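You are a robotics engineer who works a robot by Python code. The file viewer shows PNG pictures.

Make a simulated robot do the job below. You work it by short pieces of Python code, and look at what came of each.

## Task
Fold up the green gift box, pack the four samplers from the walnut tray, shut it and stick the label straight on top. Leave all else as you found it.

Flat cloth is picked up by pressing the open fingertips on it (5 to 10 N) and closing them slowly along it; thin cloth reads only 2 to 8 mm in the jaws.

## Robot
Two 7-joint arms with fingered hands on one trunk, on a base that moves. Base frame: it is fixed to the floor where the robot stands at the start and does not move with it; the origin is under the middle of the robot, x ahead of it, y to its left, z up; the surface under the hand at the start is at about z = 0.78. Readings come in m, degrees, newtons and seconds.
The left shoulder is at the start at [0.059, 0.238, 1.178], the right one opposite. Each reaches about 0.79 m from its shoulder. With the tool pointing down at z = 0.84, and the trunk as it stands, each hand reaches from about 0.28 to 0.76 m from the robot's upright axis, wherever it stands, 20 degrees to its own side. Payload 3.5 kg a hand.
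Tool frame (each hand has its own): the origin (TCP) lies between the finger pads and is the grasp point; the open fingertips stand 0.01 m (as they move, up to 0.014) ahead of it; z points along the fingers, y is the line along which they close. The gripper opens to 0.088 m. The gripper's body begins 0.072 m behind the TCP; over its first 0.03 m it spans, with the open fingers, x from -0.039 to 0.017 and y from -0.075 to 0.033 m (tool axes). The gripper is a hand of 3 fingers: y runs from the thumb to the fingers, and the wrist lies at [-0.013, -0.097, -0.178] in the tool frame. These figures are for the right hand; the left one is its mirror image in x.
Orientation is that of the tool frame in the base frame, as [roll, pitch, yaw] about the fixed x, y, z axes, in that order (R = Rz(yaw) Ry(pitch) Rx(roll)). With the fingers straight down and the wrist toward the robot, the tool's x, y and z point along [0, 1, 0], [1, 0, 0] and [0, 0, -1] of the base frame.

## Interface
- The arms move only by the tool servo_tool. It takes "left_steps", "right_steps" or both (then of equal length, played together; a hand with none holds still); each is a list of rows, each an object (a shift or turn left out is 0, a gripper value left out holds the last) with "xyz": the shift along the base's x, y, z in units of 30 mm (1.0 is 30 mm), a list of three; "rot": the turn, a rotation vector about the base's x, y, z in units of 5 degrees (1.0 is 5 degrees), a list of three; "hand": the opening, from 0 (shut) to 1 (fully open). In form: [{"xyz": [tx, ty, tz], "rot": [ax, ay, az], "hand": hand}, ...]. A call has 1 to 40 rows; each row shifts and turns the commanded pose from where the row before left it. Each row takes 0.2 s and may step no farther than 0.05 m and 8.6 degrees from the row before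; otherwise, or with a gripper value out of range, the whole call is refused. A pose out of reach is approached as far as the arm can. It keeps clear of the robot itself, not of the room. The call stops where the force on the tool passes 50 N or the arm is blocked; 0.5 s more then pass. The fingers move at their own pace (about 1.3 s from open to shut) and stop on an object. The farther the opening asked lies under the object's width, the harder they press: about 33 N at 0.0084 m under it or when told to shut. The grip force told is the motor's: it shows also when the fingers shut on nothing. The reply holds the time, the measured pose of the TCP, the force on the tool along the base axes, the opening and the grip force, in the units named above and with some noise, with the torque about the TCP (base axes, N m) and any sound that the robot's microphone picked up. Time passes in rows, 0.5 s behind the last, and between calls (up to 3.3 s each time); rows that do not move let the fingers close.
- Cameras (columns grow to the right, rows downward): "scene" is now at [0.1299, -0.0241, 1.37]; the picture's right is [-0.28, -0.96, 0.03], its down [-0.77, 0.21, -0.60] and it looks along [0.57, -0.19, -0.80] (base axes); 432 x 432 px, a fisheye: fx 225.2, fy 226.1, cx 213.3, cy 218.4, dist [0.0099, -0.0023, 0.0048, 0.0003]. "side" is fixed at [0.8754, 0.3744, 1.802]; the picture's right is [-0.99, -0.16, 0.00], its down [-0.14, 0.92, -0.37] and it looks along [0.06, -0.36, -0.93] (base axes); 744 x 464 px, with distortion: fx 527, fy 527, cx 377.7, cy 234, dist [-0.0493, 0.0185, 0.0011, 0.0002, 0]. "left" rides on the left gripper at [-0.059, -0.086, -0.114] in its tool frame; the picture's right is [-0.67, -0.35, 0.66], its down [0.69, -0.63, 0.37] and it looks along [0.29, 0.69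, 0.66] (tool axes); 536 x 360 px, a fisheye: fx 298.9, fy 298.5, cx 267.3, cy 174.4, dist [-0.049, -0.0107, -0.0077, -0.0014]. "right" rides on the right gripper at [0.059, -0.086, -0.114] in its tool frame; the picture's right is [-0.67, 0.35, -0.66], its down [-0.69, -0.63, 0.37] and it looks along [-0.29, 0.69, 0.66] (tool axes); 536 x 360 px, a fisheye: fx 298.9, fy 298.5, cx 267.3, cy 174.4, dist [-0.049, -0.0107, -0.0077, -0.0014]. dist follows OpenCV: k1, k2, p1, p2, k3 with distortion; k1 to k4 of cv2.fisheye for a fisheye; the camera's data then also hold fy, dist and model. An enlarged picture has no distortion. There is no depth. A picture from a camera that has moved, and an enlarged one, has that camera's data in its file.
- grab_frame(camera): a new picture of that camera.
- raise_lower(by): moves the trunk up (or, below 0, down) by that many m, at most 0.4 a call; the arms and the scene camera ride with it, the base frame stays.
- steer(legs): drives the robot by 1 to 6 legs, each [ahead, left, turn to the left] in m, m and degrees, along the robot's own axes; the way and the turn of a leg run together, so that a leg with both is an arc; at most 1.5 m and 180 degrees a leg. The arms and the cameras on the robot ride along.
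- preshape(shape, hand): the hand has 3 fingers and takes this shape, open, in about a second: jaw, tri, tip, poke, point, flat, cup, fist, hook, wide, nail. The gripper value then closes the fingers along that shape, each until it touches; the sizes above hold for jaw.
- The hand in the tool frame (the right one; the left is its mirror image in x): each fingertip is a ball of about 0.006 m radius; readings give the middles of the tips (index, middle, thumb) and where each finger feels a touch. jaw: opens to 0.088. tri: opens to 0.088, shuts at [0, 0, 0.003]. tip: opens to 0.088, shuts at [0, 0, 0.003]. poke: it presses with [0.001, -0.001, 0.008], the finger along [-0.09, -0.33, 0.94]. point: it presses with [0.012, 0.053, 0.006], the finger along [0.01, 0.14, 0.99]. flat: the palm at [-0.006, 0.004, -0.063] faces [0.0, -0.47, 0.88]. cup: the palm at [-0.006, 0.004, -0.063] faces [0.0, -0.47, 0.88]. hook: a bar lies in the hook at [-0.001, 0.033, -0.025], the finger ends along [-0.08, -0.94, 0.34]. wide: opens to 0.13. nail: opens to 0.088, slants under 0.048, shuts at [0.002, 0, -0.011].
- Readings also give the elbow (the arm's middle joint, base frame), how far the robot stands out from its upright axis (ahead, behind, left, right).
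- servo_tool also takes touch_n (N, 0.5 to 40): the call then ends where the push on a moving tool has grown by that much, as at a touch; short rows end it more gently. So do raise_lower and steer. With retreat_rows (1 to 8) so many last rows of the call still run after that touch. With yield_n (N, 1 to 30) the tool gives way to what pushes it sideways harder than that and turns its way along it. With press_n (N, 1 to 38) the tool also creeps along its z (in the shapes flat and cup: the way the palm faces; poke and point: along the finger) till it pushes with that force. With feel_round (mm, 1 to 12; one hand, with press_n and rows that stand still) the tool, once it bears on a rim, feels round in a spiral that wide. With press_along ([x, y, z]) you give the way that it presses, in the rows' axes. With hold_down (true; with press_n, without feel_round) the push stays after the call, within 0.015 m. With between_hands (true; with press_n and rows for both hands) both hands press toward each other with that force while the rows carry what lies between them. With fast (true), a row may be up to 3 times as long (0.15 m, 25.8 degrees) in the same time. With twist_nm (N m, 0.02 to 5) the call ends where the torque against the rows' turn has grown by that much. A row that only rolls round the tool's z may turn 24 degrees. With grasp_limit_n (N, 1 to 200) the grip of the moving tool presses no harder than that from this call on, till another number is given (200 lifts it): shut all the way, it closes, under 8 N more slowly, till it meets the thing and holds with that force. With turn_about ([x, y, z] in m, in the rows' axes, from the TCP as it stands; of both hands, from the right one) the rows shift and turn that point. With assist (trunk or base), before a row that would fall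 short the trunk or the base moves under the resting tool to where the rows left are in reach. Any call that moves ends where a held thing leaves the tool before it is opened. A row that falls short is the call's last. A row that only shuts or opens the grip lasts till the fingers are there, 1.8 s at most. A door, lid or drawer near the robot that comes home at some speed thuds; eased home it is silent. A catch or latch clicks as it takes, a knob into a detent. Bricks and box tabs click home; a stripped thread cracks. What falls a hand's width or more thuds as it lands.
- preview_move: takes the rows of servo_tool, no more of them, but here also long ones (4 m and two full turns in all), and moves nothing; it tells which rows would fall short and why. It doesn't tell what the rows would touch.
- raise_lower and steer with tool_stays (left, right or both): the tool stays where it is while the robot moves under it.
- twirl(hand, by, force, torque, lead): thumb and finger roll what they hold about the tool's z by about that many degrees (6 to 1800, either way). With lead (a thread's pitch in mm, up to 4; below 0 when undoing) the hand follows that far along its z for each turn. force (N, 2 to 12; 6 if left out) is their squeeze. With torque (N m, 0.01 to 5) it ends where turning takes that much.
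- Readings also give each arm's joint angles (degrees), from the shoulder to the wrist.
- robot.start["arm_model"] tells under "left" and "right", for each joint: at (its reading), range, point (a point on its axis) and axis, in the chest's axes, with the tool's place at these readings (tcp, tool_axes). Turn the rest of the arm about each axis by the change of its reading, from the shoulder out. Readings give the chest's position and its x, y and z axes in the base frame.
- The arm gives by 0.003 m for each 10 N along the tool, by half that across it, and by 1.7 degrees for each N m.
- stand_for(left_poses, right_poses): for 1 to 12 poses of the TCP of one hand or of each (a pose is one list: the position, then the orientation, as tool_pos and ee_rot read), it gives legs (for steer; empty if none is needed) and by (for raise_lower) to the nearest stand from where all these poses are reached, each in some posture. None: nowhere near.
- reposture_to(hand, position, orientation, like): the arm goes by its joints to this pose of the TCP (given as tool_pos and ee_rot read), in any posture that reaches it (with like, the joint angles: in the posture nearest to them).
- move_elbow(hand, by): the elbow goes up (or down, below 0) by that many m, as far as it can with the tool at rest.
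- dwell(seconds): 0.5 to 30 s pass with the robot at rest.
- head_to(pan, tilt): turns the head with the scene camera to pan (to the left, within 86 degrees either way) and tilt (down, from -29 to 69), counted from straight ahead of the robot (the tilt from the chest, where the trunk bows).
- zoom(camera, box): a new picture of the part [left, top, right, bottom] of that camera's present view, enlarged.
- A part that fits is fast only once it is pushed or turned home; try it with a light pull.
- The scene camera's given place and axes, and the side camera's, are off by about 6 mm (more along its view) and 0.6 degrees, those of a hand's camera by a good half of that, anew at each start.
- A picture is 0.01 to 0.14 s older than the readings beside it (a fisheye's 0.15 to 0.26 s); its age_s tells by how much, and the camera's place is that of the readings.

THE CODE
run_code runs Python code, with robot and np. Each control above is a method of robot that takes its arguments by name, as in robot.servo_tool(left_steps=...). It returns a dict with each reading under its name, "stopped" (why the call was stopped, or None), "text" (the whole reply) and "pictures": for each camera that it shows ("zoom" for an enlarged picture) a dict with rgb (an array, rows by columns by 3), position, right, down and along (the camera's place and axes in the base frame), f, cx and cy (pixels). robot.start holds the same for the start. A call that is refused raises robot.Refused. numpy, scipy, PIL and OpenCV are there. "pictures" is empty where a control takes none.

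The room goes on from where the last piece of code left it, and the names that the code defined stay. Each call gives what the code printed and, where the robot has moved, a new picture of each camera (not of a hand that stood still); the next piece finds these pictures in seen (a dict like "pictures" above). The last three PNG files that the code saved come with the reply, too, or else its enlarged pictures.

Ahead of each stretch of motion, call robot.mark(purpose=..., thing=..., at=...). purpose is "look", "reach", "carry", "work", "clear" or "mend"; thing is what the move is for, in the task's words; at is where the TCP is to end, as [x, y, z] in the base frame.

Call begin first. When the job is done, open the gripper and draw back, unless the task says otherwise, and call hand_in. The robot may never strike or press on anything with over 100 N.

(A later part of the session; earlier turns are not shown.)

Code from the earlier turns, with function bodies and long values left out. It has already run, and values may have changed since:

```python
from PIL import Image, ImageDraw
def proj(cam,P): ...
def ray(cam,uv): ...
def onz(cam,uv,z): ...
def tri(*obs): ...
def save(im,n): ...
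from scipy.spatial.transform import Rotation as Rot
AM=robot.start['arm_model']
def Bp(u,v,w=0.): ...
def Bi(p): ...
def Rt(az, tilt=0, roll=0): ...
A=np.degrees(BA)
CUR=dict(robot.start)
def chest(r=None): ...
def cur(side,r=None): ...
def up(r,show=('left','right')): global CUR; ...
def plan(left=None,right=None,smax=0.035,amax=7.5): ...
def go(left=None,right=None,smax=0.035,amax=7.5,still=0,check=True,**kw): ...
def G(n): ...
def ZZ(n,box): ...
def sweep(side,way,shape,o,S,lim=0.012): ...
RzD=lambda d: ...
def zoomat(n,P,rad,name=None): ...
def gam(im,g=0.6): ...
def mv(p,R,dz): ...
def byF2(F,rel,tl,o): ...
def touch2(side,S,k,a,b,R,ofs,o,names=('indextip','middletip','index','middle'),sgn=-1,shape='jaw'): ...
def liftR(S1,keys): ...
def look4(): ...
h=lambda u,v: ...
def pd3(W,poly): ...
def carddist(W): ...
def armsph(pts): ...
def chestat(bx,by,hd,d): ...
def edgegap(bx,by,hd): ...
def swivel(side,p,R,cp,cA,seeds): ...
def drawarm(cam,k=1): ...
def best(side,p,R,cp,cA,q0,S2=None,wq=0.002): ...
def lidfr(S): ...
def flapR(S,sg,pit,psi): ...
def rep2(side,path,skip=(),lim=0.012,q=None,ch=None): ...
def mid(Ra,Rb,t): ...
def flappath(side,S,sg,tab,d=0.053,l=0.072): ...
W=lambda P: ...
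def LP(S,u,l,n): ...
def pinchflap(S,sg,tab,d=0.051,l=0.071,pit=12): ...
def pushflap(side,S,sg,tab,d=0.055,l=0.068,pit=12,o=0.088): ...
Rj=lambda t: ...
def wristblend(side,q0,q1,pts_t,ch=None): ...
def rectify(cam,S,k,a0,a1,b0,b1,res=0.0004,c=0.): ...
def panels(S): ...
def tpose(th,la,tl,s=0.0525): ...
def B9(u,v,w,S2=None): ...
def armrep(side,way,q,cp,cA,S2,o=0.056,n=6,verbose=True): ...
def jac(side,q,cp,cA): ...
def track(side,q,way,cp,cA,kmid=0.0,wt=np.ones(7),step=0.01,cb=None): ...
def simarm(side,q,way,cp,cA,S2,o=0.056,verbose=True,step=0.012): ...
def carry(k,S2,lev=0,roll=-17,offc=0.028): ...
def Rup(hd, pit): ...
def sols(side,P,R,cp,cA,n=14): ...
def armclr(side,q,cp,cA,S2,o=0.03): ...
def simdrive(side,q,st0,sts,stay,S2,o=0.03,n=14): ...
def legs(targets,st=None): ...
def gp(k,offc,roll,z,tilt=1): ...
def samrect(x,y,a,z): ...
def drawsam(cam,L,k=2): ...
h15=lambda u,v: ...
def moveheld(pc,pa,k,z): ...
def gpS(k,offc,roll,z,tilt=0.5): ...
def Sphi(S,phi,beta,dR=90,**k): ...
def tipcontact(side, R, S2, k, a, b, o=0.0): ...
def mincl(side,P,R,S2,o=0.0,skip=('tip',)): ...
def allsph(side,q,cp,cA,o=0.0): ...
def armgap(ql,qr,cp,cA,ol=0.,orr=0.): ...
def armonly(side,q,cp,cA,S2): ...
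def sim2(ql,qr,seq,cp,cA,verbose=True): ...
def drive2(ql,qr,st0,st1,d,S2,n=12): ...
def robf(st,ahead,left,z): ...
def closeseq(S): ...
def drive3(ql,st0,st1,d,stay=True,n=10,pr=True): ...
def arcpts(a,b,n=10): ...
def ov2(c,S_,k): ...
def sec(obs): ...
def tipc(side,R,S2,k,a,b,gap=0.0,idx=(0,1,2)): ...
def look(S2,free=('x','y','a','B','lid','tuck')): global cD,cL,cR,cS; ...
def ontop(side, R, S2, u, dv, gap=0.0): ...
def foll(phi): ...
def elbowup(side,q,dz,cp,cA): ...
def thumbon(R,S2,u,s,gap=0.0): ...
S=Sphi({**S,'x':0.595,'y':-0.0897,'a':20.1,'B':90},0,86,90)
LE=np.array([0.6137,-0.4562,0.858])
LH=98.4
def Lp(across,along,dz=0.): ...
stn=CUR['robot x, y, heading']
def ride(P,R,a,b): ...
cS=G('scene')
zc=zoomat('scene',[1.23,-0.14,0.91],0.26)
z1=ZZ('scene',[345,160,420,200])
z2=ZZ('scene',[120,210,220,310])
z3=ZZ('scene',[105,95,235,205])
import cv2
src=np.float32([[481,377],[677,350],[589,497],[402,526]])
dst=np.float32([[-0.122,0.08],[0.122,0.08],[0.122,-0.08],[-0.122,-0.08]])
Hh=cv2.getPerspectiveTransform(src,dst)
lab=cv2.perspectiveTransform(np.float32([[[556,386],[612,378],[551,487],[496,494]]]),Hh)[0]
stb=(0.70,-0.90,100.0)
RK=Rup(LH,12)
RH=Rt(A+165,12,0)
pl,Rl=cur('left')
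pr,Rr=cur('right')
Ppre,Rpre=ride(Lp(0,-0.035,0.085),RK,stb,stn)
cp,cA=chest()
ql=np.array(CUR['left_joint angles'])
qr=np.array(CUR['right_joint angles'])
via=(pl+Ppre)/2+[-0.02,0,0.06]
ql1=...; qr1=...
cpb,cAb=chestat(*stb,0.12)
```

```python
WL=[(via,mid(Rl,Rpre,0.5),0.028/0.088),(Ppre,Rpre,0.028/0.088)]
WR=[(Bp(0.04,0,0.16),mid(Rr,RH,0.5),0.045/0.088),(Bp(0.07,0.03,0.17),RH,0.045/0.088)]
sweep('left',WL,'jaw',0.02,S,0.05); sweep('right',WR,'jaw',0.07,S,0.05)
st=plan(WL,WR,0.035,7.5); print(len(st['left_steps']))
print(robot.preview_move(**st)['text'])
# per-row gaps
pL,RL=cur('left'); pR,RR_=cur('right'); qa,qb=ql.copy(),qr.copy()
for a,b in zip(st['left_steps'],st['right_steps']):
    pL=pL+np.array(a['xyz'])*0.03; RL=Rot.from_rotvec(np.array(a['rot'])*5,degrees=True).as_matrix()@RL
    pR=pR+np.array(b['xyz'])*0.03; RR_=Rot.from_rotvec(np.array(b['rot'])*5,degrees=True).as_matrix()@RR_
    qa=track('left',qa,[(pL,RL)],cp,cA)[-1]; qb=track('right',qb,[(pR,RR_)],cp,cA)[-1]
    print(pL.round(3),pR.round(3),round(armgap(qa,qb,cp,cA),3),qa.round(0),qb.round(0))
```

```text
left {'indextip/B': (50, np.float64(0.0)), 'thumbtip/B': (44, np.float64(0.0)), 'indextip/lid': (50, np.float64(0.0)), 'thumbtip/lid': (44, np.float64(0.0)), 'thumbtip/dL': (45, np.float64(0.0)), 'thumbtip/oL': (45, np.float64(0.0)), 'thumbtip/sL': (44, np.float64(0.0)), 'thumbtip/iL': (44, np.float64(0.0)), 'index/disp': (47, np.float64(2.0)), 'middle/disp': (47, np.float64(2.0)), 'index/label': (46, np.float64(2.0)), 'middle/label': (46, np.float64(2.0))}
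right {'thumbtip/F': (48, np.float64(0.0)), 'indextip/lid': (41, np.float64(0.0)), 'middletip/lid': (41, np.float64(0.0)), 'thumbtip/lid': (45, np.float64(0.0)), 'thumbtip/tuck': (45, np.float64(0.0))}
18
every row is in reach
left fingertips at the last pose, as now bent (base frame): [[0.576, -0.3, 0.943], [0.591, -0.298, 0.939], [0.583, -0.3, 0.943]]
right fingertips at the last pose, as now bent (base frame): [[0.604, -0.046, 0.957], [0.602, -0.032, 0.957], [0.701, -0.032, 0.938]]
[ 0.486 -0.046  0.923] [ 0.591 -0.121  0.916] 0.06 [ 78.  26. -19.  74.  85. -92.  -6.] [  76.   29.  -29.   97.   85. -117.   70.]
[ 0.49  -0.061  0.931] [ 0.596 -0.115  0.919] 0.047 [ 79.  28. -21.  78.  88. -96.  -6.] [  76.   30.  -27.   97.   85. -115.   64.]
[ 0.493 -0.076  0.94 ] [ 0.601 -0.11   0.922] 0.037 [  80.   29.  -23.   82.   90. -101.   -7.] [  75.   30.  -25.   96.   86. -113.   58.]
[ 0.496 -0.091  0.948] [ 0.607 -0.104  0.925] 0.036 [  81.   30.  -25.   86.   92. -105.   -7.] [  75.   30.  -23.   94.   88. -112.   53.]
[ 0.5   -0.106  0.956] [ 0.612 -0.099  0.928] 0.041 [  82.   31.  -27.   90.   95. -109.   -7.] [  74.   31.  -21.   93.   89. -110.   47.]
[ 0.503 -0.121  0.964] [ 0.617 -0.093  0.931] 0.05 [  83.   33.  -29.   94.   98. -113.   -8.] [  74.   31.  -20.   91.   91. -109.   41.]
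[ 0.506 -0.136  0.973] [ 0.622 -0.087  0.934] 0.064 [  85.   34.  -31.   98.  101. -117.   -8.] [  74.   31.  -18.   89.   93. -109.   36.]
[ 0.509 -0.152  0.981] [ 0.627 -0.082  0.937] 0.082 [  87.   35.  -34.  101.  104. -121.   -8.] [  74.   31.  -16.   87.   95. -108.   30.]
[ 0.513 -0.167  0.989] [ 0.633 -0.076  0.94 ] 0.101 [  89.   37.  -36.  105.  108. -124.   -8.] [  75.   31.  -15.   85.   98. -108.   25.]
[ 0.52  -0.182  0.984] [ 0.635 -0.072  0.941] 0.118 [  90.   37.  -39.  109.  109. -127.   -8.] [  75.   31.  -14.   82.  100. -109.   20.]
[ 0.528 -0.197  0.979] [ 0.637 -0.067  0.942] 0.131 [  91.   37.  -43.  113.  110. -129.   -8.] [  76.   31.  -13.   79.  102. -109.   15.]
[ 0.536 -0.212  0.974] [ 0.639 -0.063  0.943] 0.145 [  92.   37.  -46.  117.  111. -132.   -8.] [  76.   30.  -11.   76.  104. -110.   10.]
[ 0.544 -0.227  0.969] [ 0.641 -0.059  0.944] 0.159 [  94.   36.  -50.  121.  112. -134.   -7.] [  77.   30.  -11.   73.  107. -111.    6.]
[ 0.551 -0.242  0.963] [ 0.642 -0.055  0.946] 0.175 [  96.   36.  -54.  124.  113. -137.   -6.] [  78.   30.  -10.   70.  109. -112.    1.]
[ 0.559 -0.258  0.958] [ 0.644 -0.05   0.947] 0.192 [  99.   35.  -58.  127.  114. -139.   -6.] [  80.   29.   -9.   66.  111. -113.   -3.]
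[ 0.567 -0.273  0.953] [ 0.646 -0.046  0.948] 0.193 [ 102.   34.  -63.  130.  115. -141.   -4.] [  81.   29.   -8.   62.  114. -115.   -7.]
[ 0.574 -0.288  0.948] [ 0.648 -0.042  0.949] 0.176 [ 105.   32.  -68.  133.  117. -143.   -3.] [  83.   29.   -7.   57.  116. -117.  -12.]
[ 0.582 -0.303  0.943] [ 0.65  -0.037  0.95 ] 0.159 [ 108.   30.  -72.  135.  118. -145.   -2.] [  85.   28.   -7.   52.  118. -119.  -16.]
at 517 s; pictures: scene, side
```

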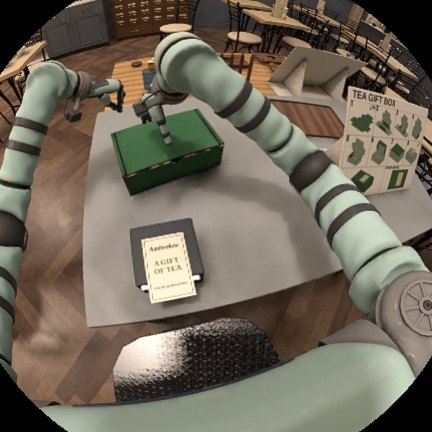

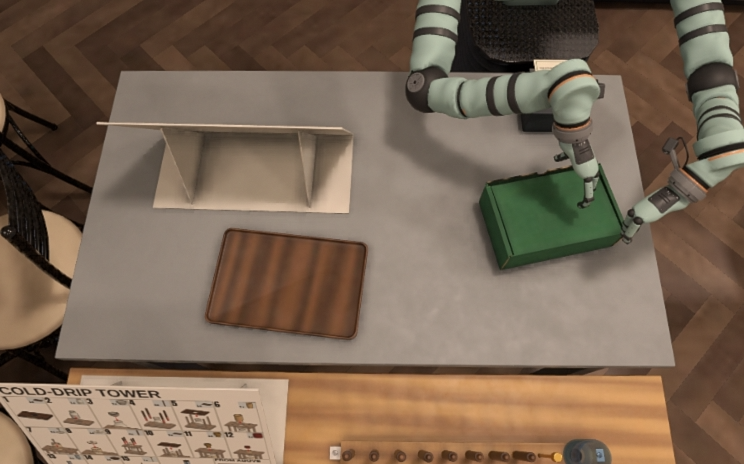

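```python
via=(pl+Ppre)/2+[-0.035,-0.01,0.05]
WL=[(via,mid(Rl,Rpre,0.5),0.028/0.088),(Ppre,Rpre,0.028/0.088)]
robot.mark(purpose='reach',thing='label',at=Lp(0,0.011,0).round(4).tolist())
r=go(left=WL,right=WR,smax=0.035,amax=7.5)
if r['stopped'] is None:
    r=up(robot.steer(legs=legs([stb])))
    print(CUR['robot x, y, heading'])
```

```text
t 521.7 stopped: None
   left joints allow a turn about the tool's z of : [60.0, -30.0]
   right joints allow a turn about the tool's z of : [180.0, -20.0]
   left [0.5799, -0.3033, 0.943] box [-0.0876 -0.1954  0.163 ] rot [-101.8, -0.3, 8.7] F [-0.9, 0.7, -0.2] open 0.0278 grip 0.1 q [110.3, 30.5, -73.6, 136.1, 116.9, -141.4, -2.3]
   right [0.6534, -0.0372, 0.9493] box [0.0729 0.0292 0.1693] rot [168.1, -0.1, -84.8] F [0.1, -0.9, 0.6] open 0.0448 grip 0.0 q [84.9, 29.1, -8.2, 53.3, 119.1, -118.9, -15.5]
t 523.9 stopped: None
   left [0.6176, -0.4896, 0.9423] box [-0.1162 -0.3833  0.1623] rot [-101.8, -0.2, 8.6] F [0.0, 0.5, 0.1] open 0.0278 grip 0.0 q [110.2, 30.5, -73.5, 136.1, 116.9, -141.4, -2.4]
   right [0.6927, -0.2249, 0.949] box [ 0.0453 -0.1605  0.169 ] rot [168.0, -0.3, -85.1] F [0.3, 0.2, 0.0] open 0.0448 grip 0.0 q [84.9, 29.1, -8.2, 53.1, 119.1, -118.8, -15.5]
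[0.7004, -0.9001, 100.2]
at 524 s; pictures: scene, right, left, side
```

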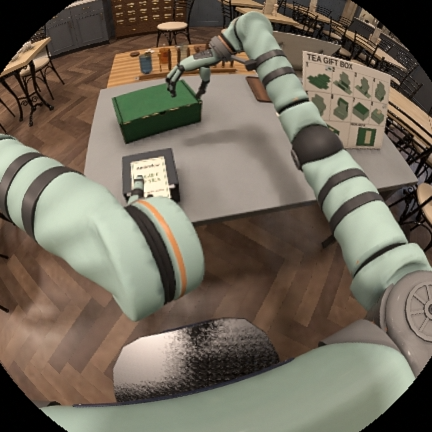

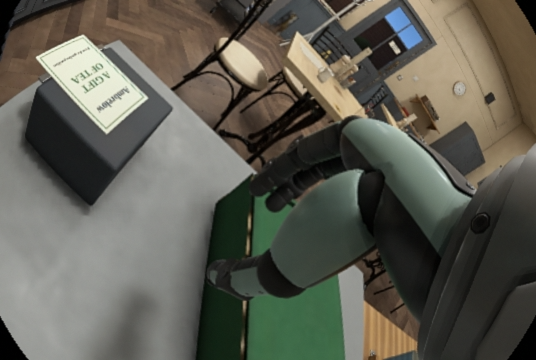

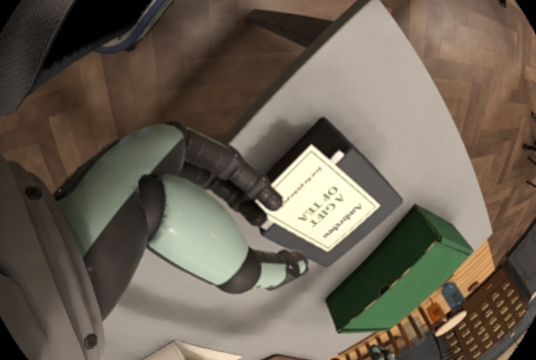

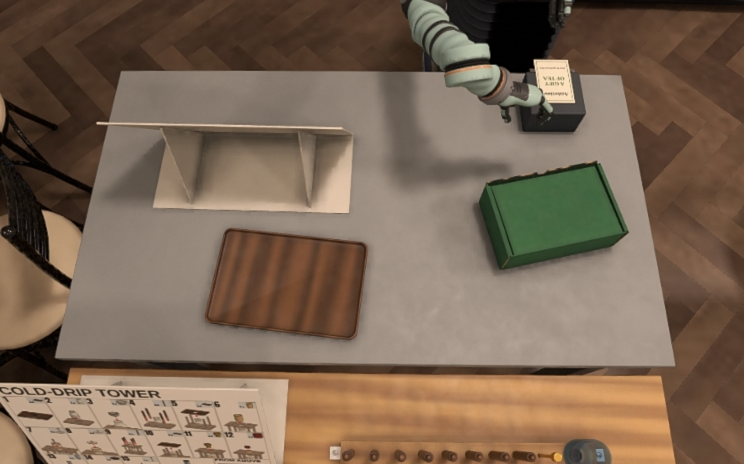

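```python
zL=zoomat('left',Lp(0,0.05,0),0.075); zR=zoomat('right',Lp(0,0.05,0),0.085); zD=zoomat('side',Lp(0,0.057,0),0.075)
save(zL['rgb'],'a.png'); save(zR['rgb'],'b.png'); save(zD['rgb'],'c.png')
print(zL['rgb'].shape,zR['rgb'].shape,zD['rgb'].shape)
for z in (zL,zR,zD):
    print(proj(z,[Lp(-0.038,0.114),Lp(0.038,0.114),Lp(0.038,0),Lp(-0.038,0)]).round(1).tolist())
```

```text
(536, 536, 3) (536, 536, 3) (462, 744, 3)
[[440.1, 262.8], [276.6, 398.4], [46.1, 263.1], [229.2, 80.4]]
[[443.4, 479.4], [397.0, 511.0], [249.9, 393.9], [340.7, 386.5]]
[[522.4, 393.2], [267.8, 392.9], [227.2, 83.3], [472.8, 83.6]]
at 524 s; pictures: a.png, b.png, c.png
```

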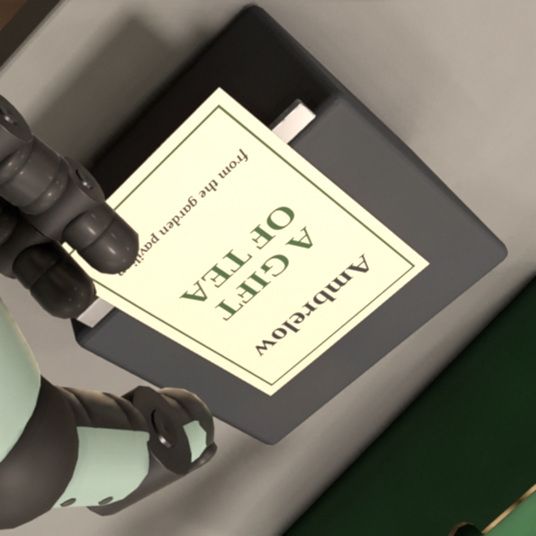

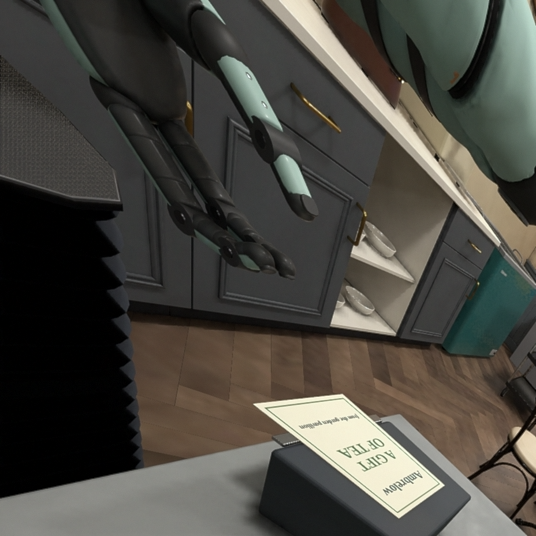

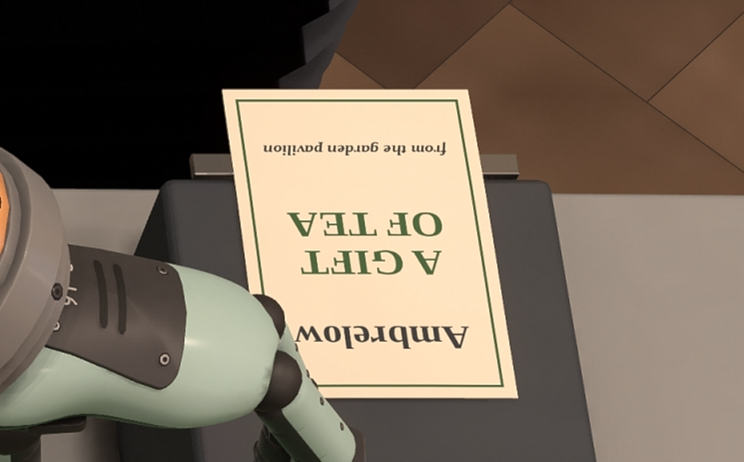

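```python
obs={'farL':[(zL,(429,265)),(zR,(444,485.5)),(zD,(518,398))],
'farR':[(zL,(271.5,395.5)),(zR,(398.5,518))],
'nearR':[(zL,(63.5,243.5)),(zR,(252.5,403.5)),(zD,(222,89))],
'nearL':[(zL,(219,87)),(zR,(343,394)),(zD,(467,89))]}
obs['nearR']=obs['nearR'][1:]
Pq={}
for k,o in obs.items():
    p,e=tri(*o); Pq[k]=p; print(k,p.round(4),np.round(e,4), (RzD(-LH)@(p-LE)).round(4))
    if len(o)==3:
        p,e=tri(*o[:2]); print('   L+R',p.round(4),np.round(e,4),(RzD(-LH)@(p-LE)).round(4))
p,R=cur('left'); T=np.array([p+R@np.array(t) for t in CUR['left_fingertips']]); print(T.round(4)); print(proj(zR,T).round(1)); print(proj(zL,T).round(1))
# label pose from left camera alone, by PnP with known size
from scipy.optimize import least_squares
def fitlab(x0,obs,free=range(6)):
    free=list(free)
    def pts(x):
        R=Rot.from_euler('ZYX',x[3:6],degrees=True).as_matrix()
        return {k:x[:3]+R@np.array(v) for k,v in {'farL':(0.1143,0.0381,0),'farR':(0.1143,-0.0381,0),'nearR':(0,-0.0381,0),'nearL':(0,0.0381,0)}.items()}
    def res(y):
        x=np.array(x0,float); x[free]=y; P=pts(x); out=[]
        for k,o in obs.items():
            for c,uv in o:
                oo,w=ray(c,uv); d=P[k]-oo; out+=list((d-w*(d@w))*1000)
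        return out
    s=least_squares(res,np.array(x0,float)[free],x_scale=np.array([0.001]*3+[1]*3)[free]); x=np.array(x0,float); x[free]=s.x; return x,np.sqrt(np.mean(s.fun**2))
x0=[*LE,LH,0,0]
for nm,c in(('L',zL),('R',zR),('D',zD)):
    x,e=fitlab(x0,{k:[oo for oo in o if oo[0] is c] for k,o in obs.items()},range(4)); print(nm,x.round(4),e,(RzD(-LH)@(x[:3]-LE)).round(4))
```

```text
farL [ 0.5615 -0.3463  0.8553] [0.0015 0.0023 0.0025] [ 0.1163  0.0356 -0.0027]
   L+R [ 0.5619 -0.3446  0.8537] [0.001 0.001] [ 0.1179  0.0349 -0.0043]
farR [ 0.636  -0.334   0.8535] [0.001 0.001] [ 0.1177 -0.0399 -0.0045]
nearR [ 0.6522 -0.4485  0.8548] [0.0019 0.0019] [ 0.002  -0.0392 -0.0032]
nearL [ 0.5779 -0.4592  0.8554] [0.0018 0.0026 0.002 ] [ 0.0023  0.0358 -0.0026]
   L+R [ 0.5782 -0.458   0.8539] [0.0017 0.0017] [ 0.0034  0.0354 -0.0041]
[[ 0.6125 -0.4917  0.9222]
 [ 0.6271 -0.489   0.9234]
 [ 0.6163 -0.4831  0.9624]]
[[277.7 263. ]
 [254.4 254.5]
 [295.2 200.6]]
[[113.2 243.8]
 [ 67.1 296.8]
 [180.8 433.3]]
L [ 0.6172 -0.452   0.8523 98.7586  0.      0.    ] 0.2799357951659328 [ 0.0036 -0.0041 -0.0057]
R [ 0.6144 -0.452   0.854  98.2334  0.      0.    ] 0.16639891553751784 [ 0.004  -0.0013 -0.004 ]
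D [ 0.614  -0.4578  0.8535 98.6167  0.      0.    ] 0.033638076786673285 [-0.0017 -0.0001 -0.0045]
at 524 s; pictures: none, as the robot has not moved
```

```python
print(AM['left']['range'])
LE=np.array([0.6153,-0.4538,0.8545]); LH=98.5
cp,cA=chest(); ql=np.array(CUR['left_joint angles']); qr=np.array(CUR['right_joint angles'])
for pit in (12,8,5,2):
    Rk=Rup(LH,pit); print('pitch',pit)
    sim2(ql,qr,[('down',(Lp(0,-0.025,0),Rk),None,S),('in',(Lp(0,0.011,0),Rk),None,S),('off',(Lp(0,-0.005,0.05),Rup(LH,pit)),None,S)],cp,cA)
    st=plan([(Lp(0,-0.025,0),Rk,None),(Lp(0,0.011,0),Rk,None),(Lp(0,-0.005,0.05),Rk,None)],None,0.02,5)
    print(robot.preview_move(**st)['text'][:300])
print(CUR['left_fingertips'])
```

```text
[[-66.0, 170.0], [-23.0, 147.0], [-147.0, 147.0], [2.0, 144.0], [-164.0, 164.0], [-164.0, 164.0], [-172.0, 172.0]]
pitch 12
down    | l [92, 26, -80, 132, 97, -144, -7] e[0.38, -0.54, 0.99] [507, 319, 122, 156] gap 0.159
in      | l [86, 28, -74, 126, 89, -141, -21] e[0.37, -0.55, 0.97] [488, 311, 91, 137] gap 0.164
off     | l [97, 29, -73, 131, 104, -144, -12] e[0.37, -0.53, 1.03] [496, 315, 105, 154] gap 0.161
every row is in reach
left fingertips at the last pose, as now bent (base frame): [[0.611, -0.461, 0.885], [0.625, -0.459, 0.886], [0.615, -0.453, 0.925]]
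pitch 8
down    | l [94, 25, -84, 132, 94, -146, -3] e[0.39, -0.54, 1.0] [508, 320, 123, 153] gap 0.159
in      | l [88, 28, -78, 127, 85, -141, -19] e[0.37, -0.55, 0.97] [489, 312, 91, 132] gap 0.164
off     | l [98, 29, -76, 132, 102, -145, -9] e[0.38, -0.53, 1.03] [496, 316, 104, 149] gap 0.159
every row is in reach
left fingertips at the last pose, as now bent (base frame): [[0.611, -0.459, 0.885], [0.625, -0.457, 0.886], [0.615, -0.454, 0.925]]
pitch 5
down    | l [95, 25, -87, 132, 93, -147, 0] e[0.39, -0.53, 1.0] [508, 319, 123, 151] gap 0.16
in      | l [89, 27, -81, 128, 83, -141, -16] e[0.37, -0.54, 0.98] [489, 312, 90, 129] gap 0.165
off     | l [99, 28, -79, 132, 100, -147, -6] e[0.38, -0.53, 1.03] [496, 316, 103, 146] gap 0.158
every row is in reach
left fingertips at the last pose, as now bent (base frame): [[0.611, -0.458, 0.885], [0.625, -0.456, 0.886], [0.615, -0.455, 0.926]]
pitch 2
down    | l [97, 24, -90, 132, 92, -149, 4] e[0.4, -0.53, 1.01] [508, 319, 124, 148] gap 0.162
in      | l [91, 27, -84, 128, 81, -142, -14] e[0.37, -0.54, 0.98] [489, 312, 90, 125] gap 0.166
off     | l [100, 28, -82, 133, 98, -148, -3] e[0.39, -0.53, 1.03] [496, 316, 103, 142] gap 0.157
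every row is in reach
left fingertips at the last pose, as now bent (base frame): [[0.611, -0.457, 0.885], [0.624, -0.455, 0.886], [0.615, -0.456, 0.926]]
[[-0.0054, 0.0199, 0.0028], [0.0094, 0.0187, 0.0031], [-0.0002, -0.021, 0.0024]]
at 524 s; pictures: scene, side
```

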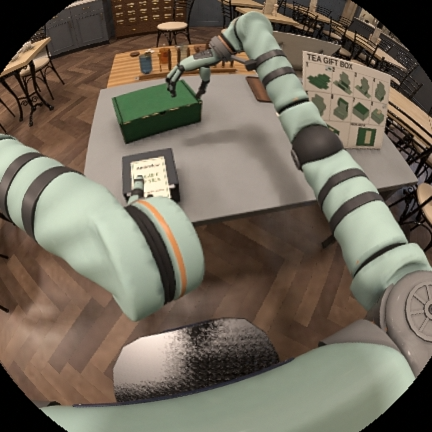

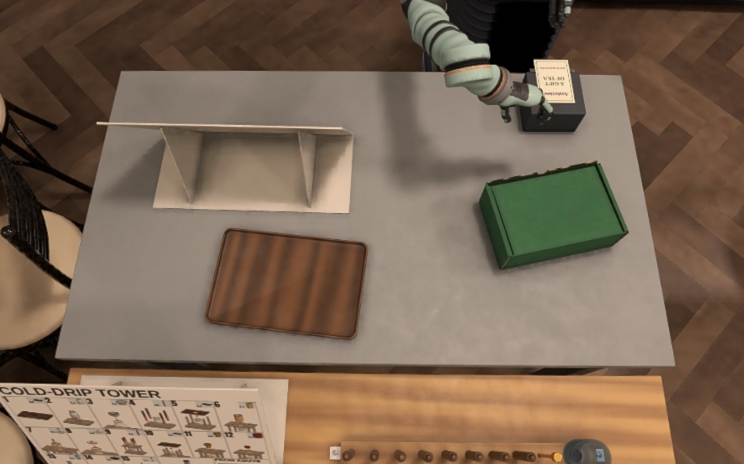

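```python
RK=Rup(LH,4)
robot.mark(purpose='reach',thing='label',at=Lp(0,0.011,0).round(4).tolist())
r=go(left=[(Lp(0,-0.028,0.02),RK,None),(Lp(0,-0.016,0.0),RK,None,1.5)],smax=0.022,amax=4)
zL=zoomat('left',Lp(0,0.02,0),0.06); zR=zoomat('right',Lp(0,0.0,0),0.06)
save(zL['rgb'],'a.png'); save(zR['rgb'],'b.png'); cL=G('left'); save(np.array(Image.fromarray(cL['rgb']).resize((1072,720),Image.LANCZOS)),'c.png')
p,R=cur('left'); T=np.array([p+R@np.array(t) for t in CUR['left_fingertips']]); print((RzD(-LH)@(T-LE).T).T.round(4))
for z in (zL,zR):
    print(proj(z,T).round(1).tolist(), proj(z,[Lp(-0.038,0.114),Lp(0.038,0.114),Lp(0.038,0),Lp(-0.038,0)]).round(1).tolist())
```

```text
t 525.4 stopped: None
   left joints allow a turn about the tool's z of : [50.0, -230.0]
   left [0.6162, -0.4705, 0.8545] box [-0.111  -0.3649  0.0745] rot [-94.2, 0.0, 8.4] F [0.1, -0.1, -0.2] open 0.0278 grip 0.1 q [102.9, 25.7, -92.0, 132.6, 90.1, -137.8, -1.2]
[[-0.0153  0.007  -0.0201]
 [-0.0149 -0.0078 -0.0189]
 [-0.0127  0.0018  0.0208]]
[[142.1, 108.3], [107.3, 148.4], [192.3, 250.6]] [[467.7, 220.4], [306.1, 342.5], [92.3, 286.1], [297.8, 100.1]]
[[318.5, 443.9], [299.1, 445.2], [326.0, 400.6]] [[492.7, 538.7], [441.4, 575.0], [278.7, 447.0], [378.9, 436.7]]
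at 525 s; pictures: scene, left, side, a.png, b.png, c.png
```

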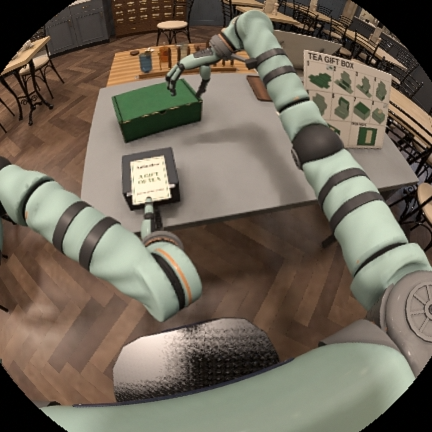

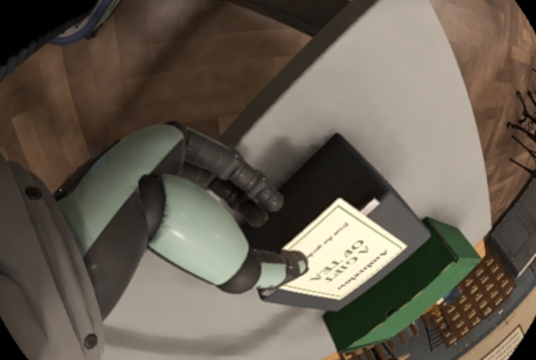

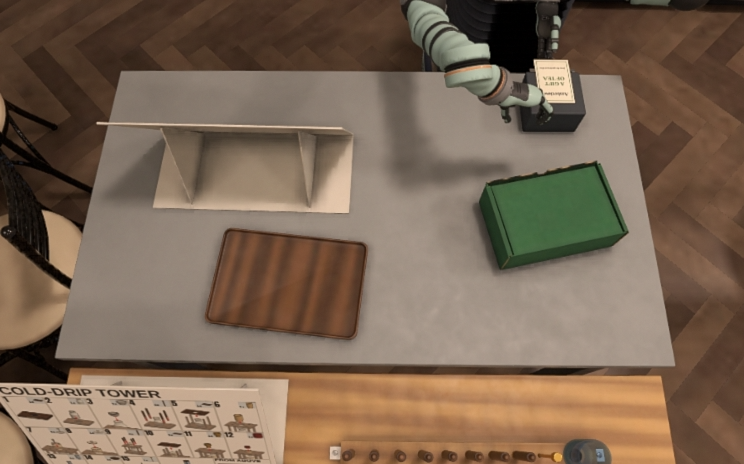

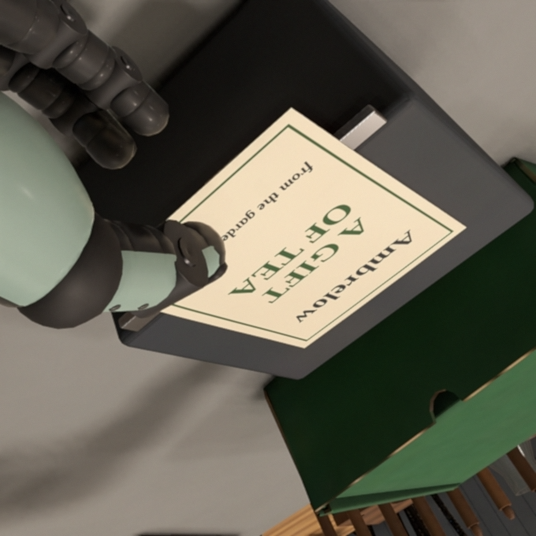

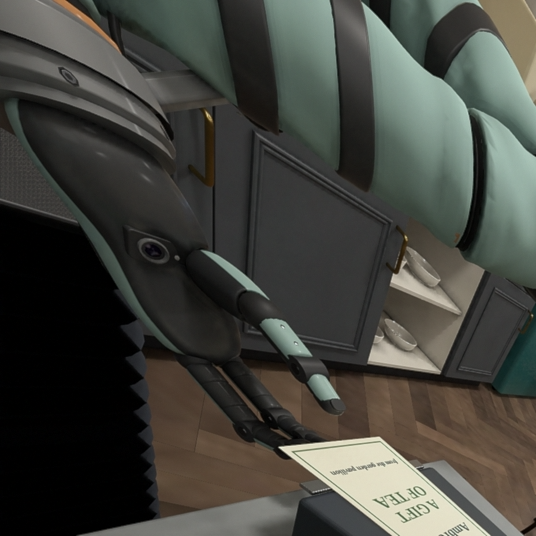

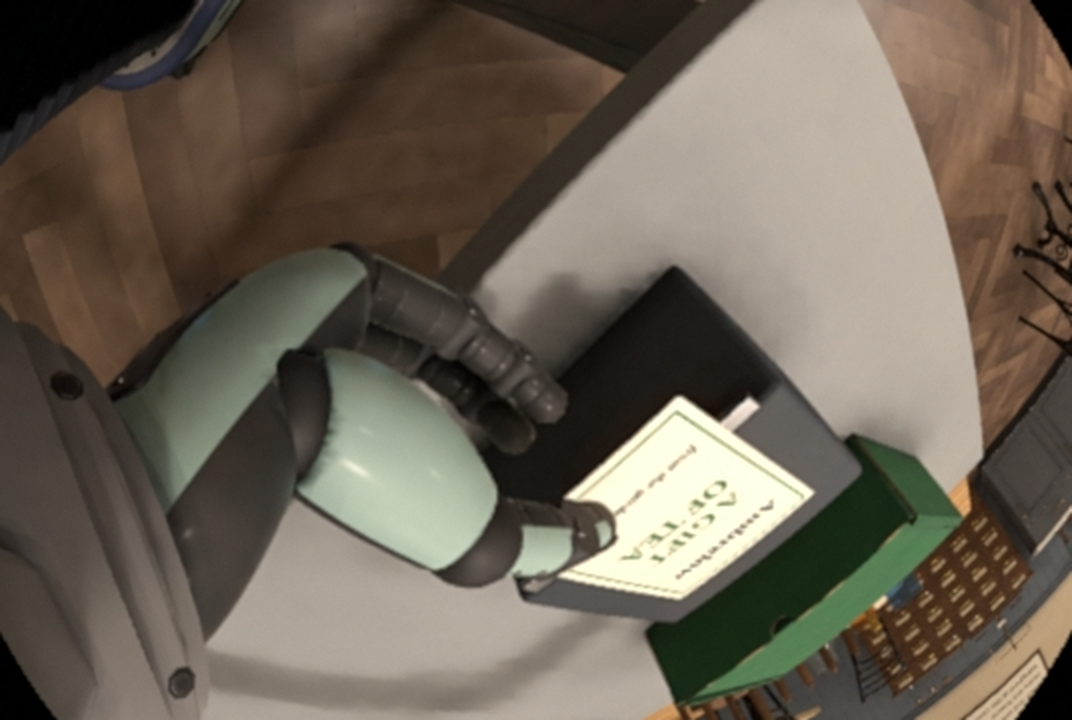

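```python
o2={'farL':[(zL,(466,228.5))],'farR':[(zL,(305,348))],'nearL':[(zL,(291,107.5))]}
x,e=fitlab([*LE,LH,0,0],o2,range(4)); print(x.round(4),e,(RzD(-LH)@(x[:3]-LE)).round(4))
oldL=Pq
for k,uv in(('farL',(429,265)),('farR',(271.5,395.5)),('nearL',(219,87))):
    c0=obs[k][0][0]; p_,e=tri((c0,uv),o2[k][0]); print(k,(RzD(-LH)@(p_-LE)).round(4),np.round(e,4))
print(zR['f'],np.linalg.norm(T[2]-zR['position']), zL['f'], np.linalg.norm(T[2]-zL['position']))
# thumb tip from the right + left + side cameras
zD=zoomat('side',Lp(0,0.0,0.01),0.04); save(zD['rgb'],'a.png'); print(proj(zD,T).round(1).tolist(),proj(zD,[Lp(0.038,0),Lp(-0.038,0)]).round(1).tolist())
zR2=zoomat('right',Lp(0,-0.01,0.0),0.035); save(gam(zR2['rgb'],0.7),'b.png'); print(zR2['f'],proj(zR2,T).round(1).tolist(),proj(zR2,[Lp(0.038,0),Lp(-0.038,0)]).round(1).tolist())
zS=zoomat('scene',Lp(0,0.0,0.01),0.05); save(zS['rgb'],'c.png'); print(zS['f'],proj(zS,T).round(1).tolist(),proj(zS,[Lp(0.038,0),Lp(-0.038,0)]).round(1).tolist())
```

```text
[ 0.6177 -0.454   0.8559 98.7636  0.      0.    ] 0.32589527149535547 [-0.0006 -0.0024  0.0014]
farL [0.1085 0.0365 0.004 ] [0.0002 0.0002]
farR [ 0.1083 -0.0366  0.0037] [0.0004 0.0004]
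nearL [-0.0017  0.0363  0.0016] [0.0003 0.0003]
289.8 0.32020030884548223 630.3 0.1452622659810916
[[346.7, 284.4], [260.0, 281.5], [394.2, 127.3]] [[119.4, 278.3], [586.3, 278.3]]
656.3 [[350.6, 368.2], [306.6, 371.1], [367.5, 270.1]] [[260.4, 375.3], [487.3, 351.8]]
1611.6 [[227.8, 338.0], [281.7, 325.2], [219.9, 247.4]] [[376.6, 224.6], [87.7, 272.4]]
at 525 s; pictures: a.png, b.png, c.png
```

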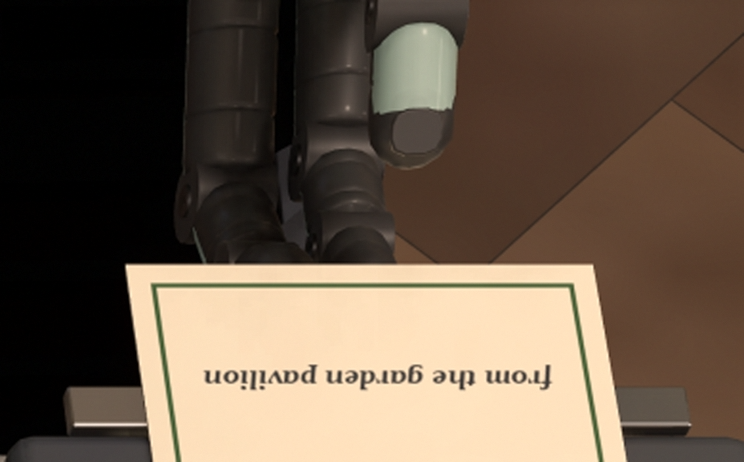

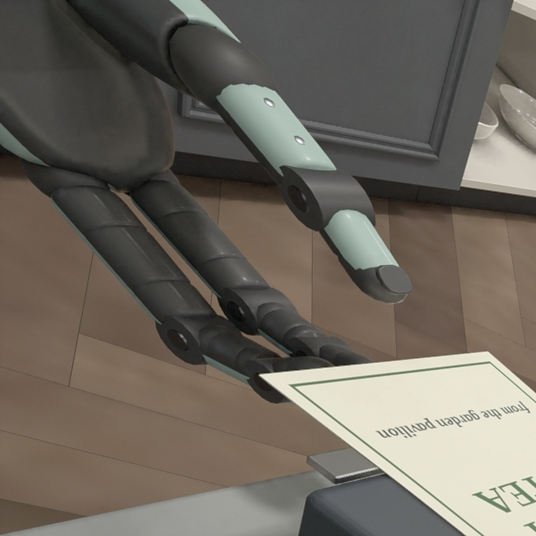

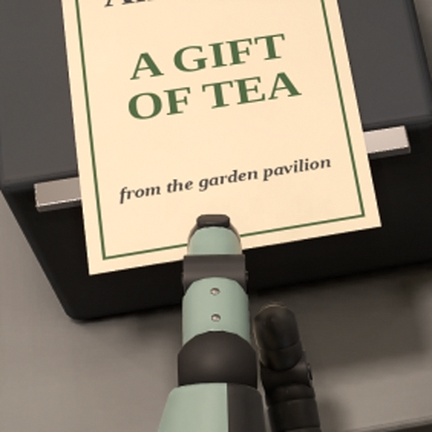

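```python
def jacp(c,P):
    return np.stack([(proj(c,P+RzD(LH)@d)-proj(c,P-RzD(LH)@d))[0]/0.002 for d in np.eye(3)*0.001],1)
data=[(zR2,(384,281),[(259.5,373.5),(488,351)]),(zD,(411,128),[(126,265),(593,265)]),(zS,(215,242),[(381.5,226.5),(89,274.5)])]
Aa=[];bb=[]
for c,th,lab in data:
    dl=(np.array(lab)-proj(c,[Lp(0.038,0),Lp(-0.038,0)])).mean(0); dt=np.array(th)-proj(c,T[2])[0]; J=jacp(c,T[2]); s=np.linalg.norm(J,2)
    Aa.append(J/s); bb.append((dt-dl)/s); print((J/1000).round(2),(dt-dl).round(1))
x,res,_,_=np.linalg.lstsq(np.vstack(Aa),np.concatenate(bb),rcond=None); print('thumb offset (along,left,up) mm',(x*1000).round(1),((np.vstack(Aa)@x-np.concatenate(bb))*1000).round(1))
```

```text
[[ 3.41  3.21  0.66]
 [ 3.01  0.04 -2.88]] [16.6 12.2]
[[ 0.75  6.22  1.95]
 [ 5.01 -0.   -4.3 ]] [10.1 14. ]
[[-0.48 -4.03 -0.69]
 [-3.29  0.67 -2.11]] [-8.1 -7.4]
thumb offset (along,left,up) mm [ 3.   1.7 -0.5] [-0.3 -0.4  0.2  0.4  0.  -0.1]
at 525 s; pictures: none, as the robot has not moved
```

```python
Pg=Lp(0.001,0.0095,0.001)
robot.mark(purpose='reach',thing='label',at=Pg.round(4).tolist())
st=plan([(Pg,RK,None,3)],None,0.012,4); st['left_steps']+=[{'hand':0.0},{}]
r=up(robot.servo_tool(**st,grasp_limit_n=15),['left'])
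print(CUR['left_fingertips'],r.get('left_touch'),r.get('left_wrist_torque'))
zL=zoomat('left',Lp(0,0.03,0),0.065); zR2=zoomat('right',Lp(0,0.02,0.0),0.05); zS=zoomat('scene',Lp(0,0.04,0.0),0.08)
save(zL['rgb'],'a.png'); save(gam(zR2['rgb'],0.8),'b.png'); save(zS['rgb'],'c.png')
```

```text
t 528.3 stopped: None
   left_mean force : [-0.86, -0.15, 0.0]
   left_touch : [[-0.0031, -0.0006, 0.0031], [0.011, -0.0015, 0.0021], [0.0008, -0.0012, 0.0018]]
   right_mean force : [-0.27, -0.27, 0.2]
   left joints allow a turn about the tool's z of : [60.0, -230.0]
   left [0.6143, -0.4432, 0.8554] box [-0.1034 -0.3386  0.0754] rot [-93.9, 0.0, 8.4] F [-1.4, 1.2, -0.7] open 0.0 grip 14.8 q [99.1, 27.8, -88.9, 128.6, 83.7, -133.9, -11.3]
[[-0.0027, 0.0021, 0.0031], [0.0098, 0.0027, 0.0021], [0.0012, -0.0067, 0.0018]] [[-0.0031, -0.0006, 0.0031], [0.011, -0.0015, 0.0021], [0.0008, -0.0012, 0.0018]] [0.02, 0.04, 0.01]
at 528 s; pictures: scene, left, side, a.png, b.png, c.png
```

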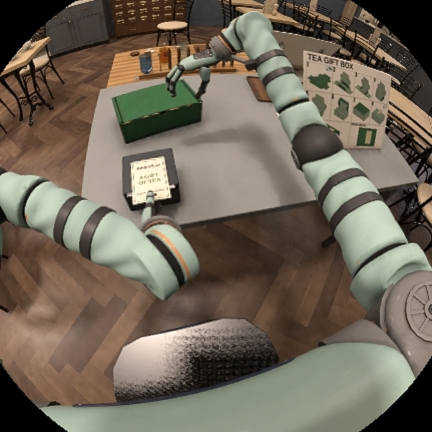

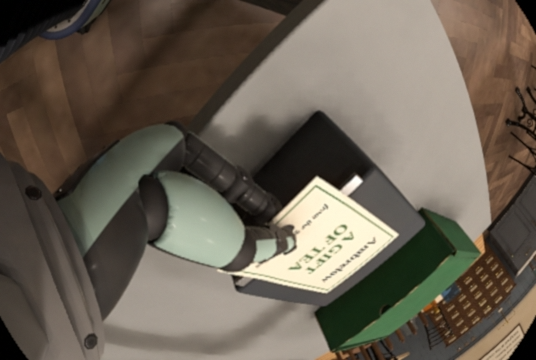

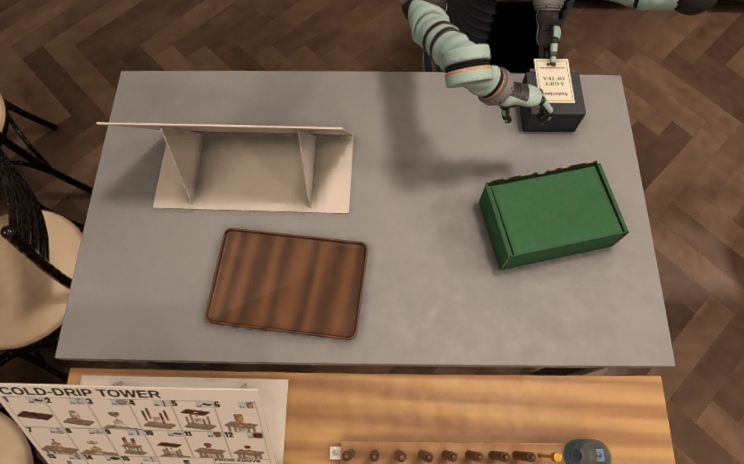

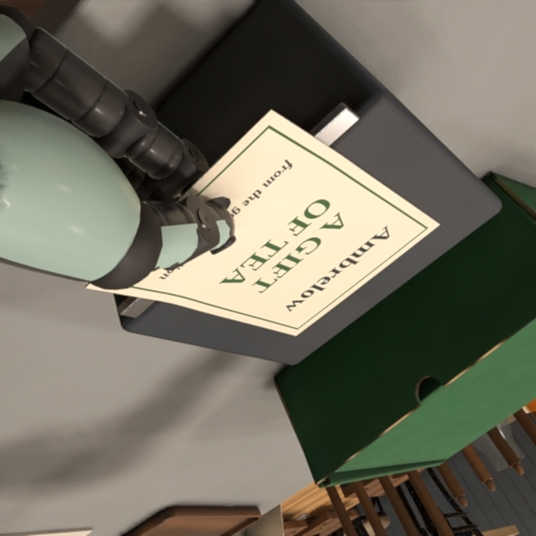

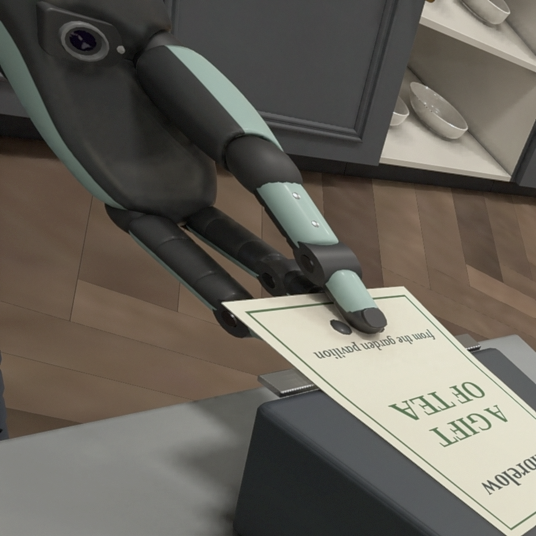

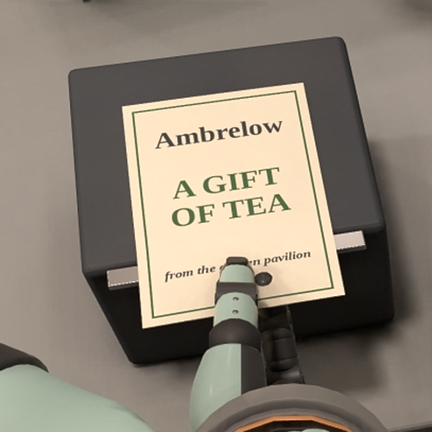

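```python
Po=Lp(0.001,0.017,0.05); Ro=Rup(LH,18)
robot.mark(purpose='work',thing='label',at=Po.round(4).tolist())
r=go(left=[(Po,Ro,None)],smax=0.007,amax=3,touch_n=8)
print(CUR['left_fingertips'],r.get('left_touch'),r.get('left_wrist_torque'))
zL=zoomat('left',Lp(0,0.05,0.03),0.075); zR2=zoomat('right',Lp(0,0.05,0.03),0.09); zS=zoomat('scene',Lp(0,0.06,0.02),0.09)
save(zL['rgb'],'a.png'); save(gam(zR2['rgb'],0.8),'b.png'); save(zS['rgb'],'c.png')
```

```text
t 530.9 stopped: None
   left_touch : [[-0.0016, -0.0015, 0.0027], [0.007, -0.0019, 0.0027], [0.0015, -0.0034, 0.0027]]
   left joints allow a turn about the tool's z of : [70.0, -180.0]
   left [0.6161, -0.4374, 0.906] box [-0.0997 -0.3338  0.126 ] rot [-107.7, -0.1, 8.3] F [0.7, 0.5, -0.5] open 0.0 grip 15.4 q [104.7, 33.6, -75.6, 126.0, 101.9, -124.5, -25.7]
[[-0.0024, 0.0006, 0.0031], [0.0079, 0.0015, 0.0035], [0.001, -0.0072, 0.002]] [[-0.0016, -0.0015, 0.0027], [0.007, -0.0019, 0.0027], [0.0015, -0.0034, 0.0027]] [0.01, -0.01, -0.04]
at 531 s; pictures: scene, left, side, a.png, b.png, c.png
```

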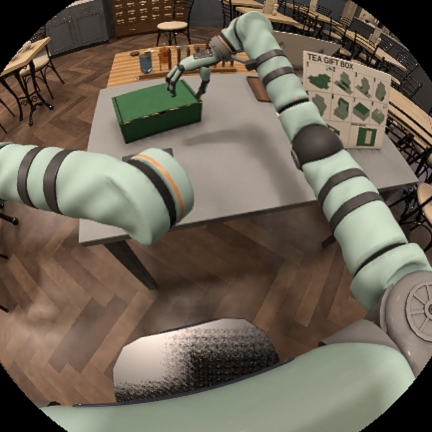

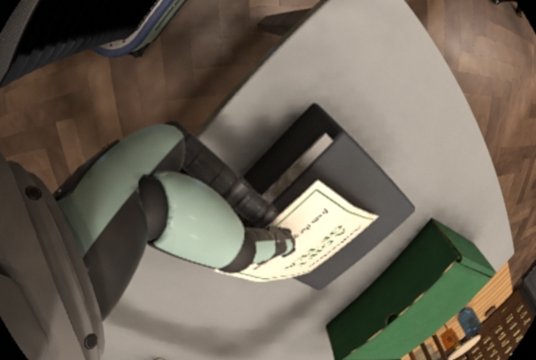

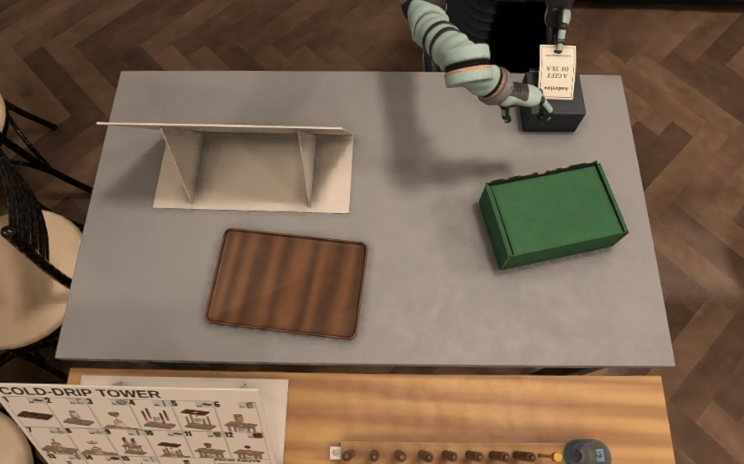

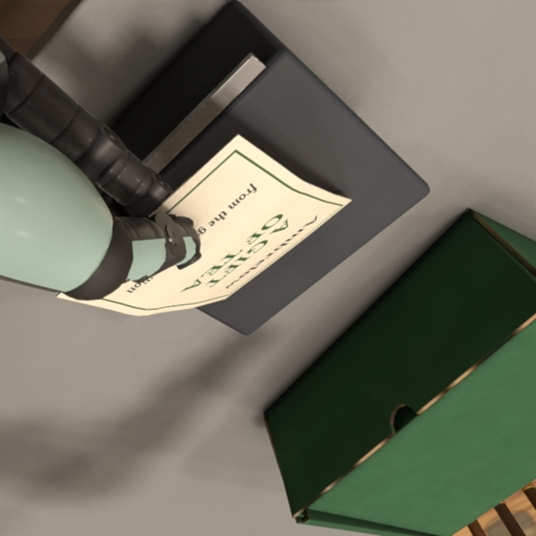

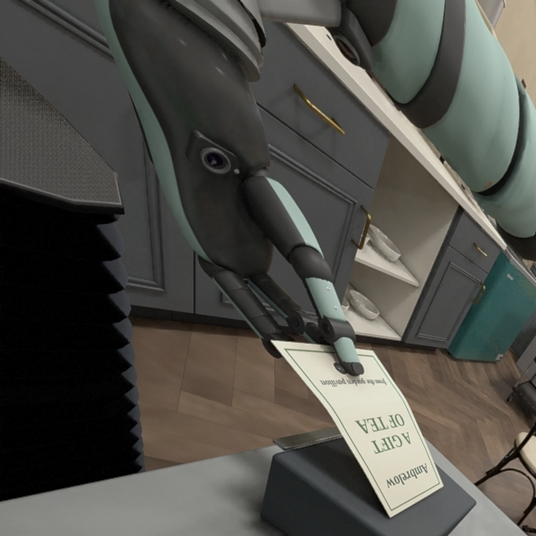

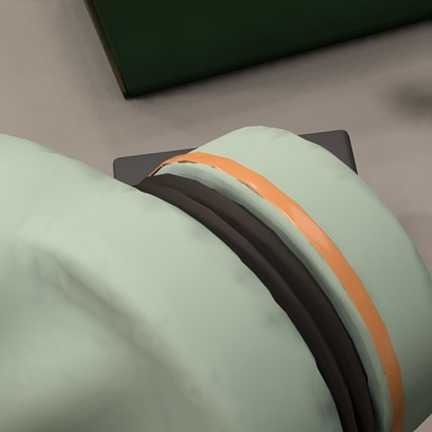

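```python
for k,a,b in(('farL',(352,201),(443,486)),('farR',(227,297),(390,517)),('nearL',(239,134),(371,349)),('nearR',(57,297),(270,341))):
    p_,e=tri((zL,a),(zR2,b)); print(k,(RzD(-LH)@(p_-LE)).round(4),np.round(e,4))
zR3=zoomat('right',Lp(0,0.06,0.025),0.055); save(gam(zR3['rgb'],0.8),'a.png')
zD=zoomat('side',Lp(0,0.06,0.025),0.075); save(zD['rgb'],'b.png')
zL3=zoomat('left',Lp(-0.02,0.07,0.025),0.04); save(zL3['rgb'],'c.png')
```

```text
farL [0.1087 0.0305 0.0044] [0.0004 0.0004]
farR [ 0.1058 -0.0437  0.0032] [0.0001 0.0001]
nearL [0.0077 0.0335 0.0572] [0.0006 0.0006]
nearR [ 0.0057 -0.0416  0.0556] [0.0004 0.0004]
at 531 s; pictures: a.png, b.png, c.png
```

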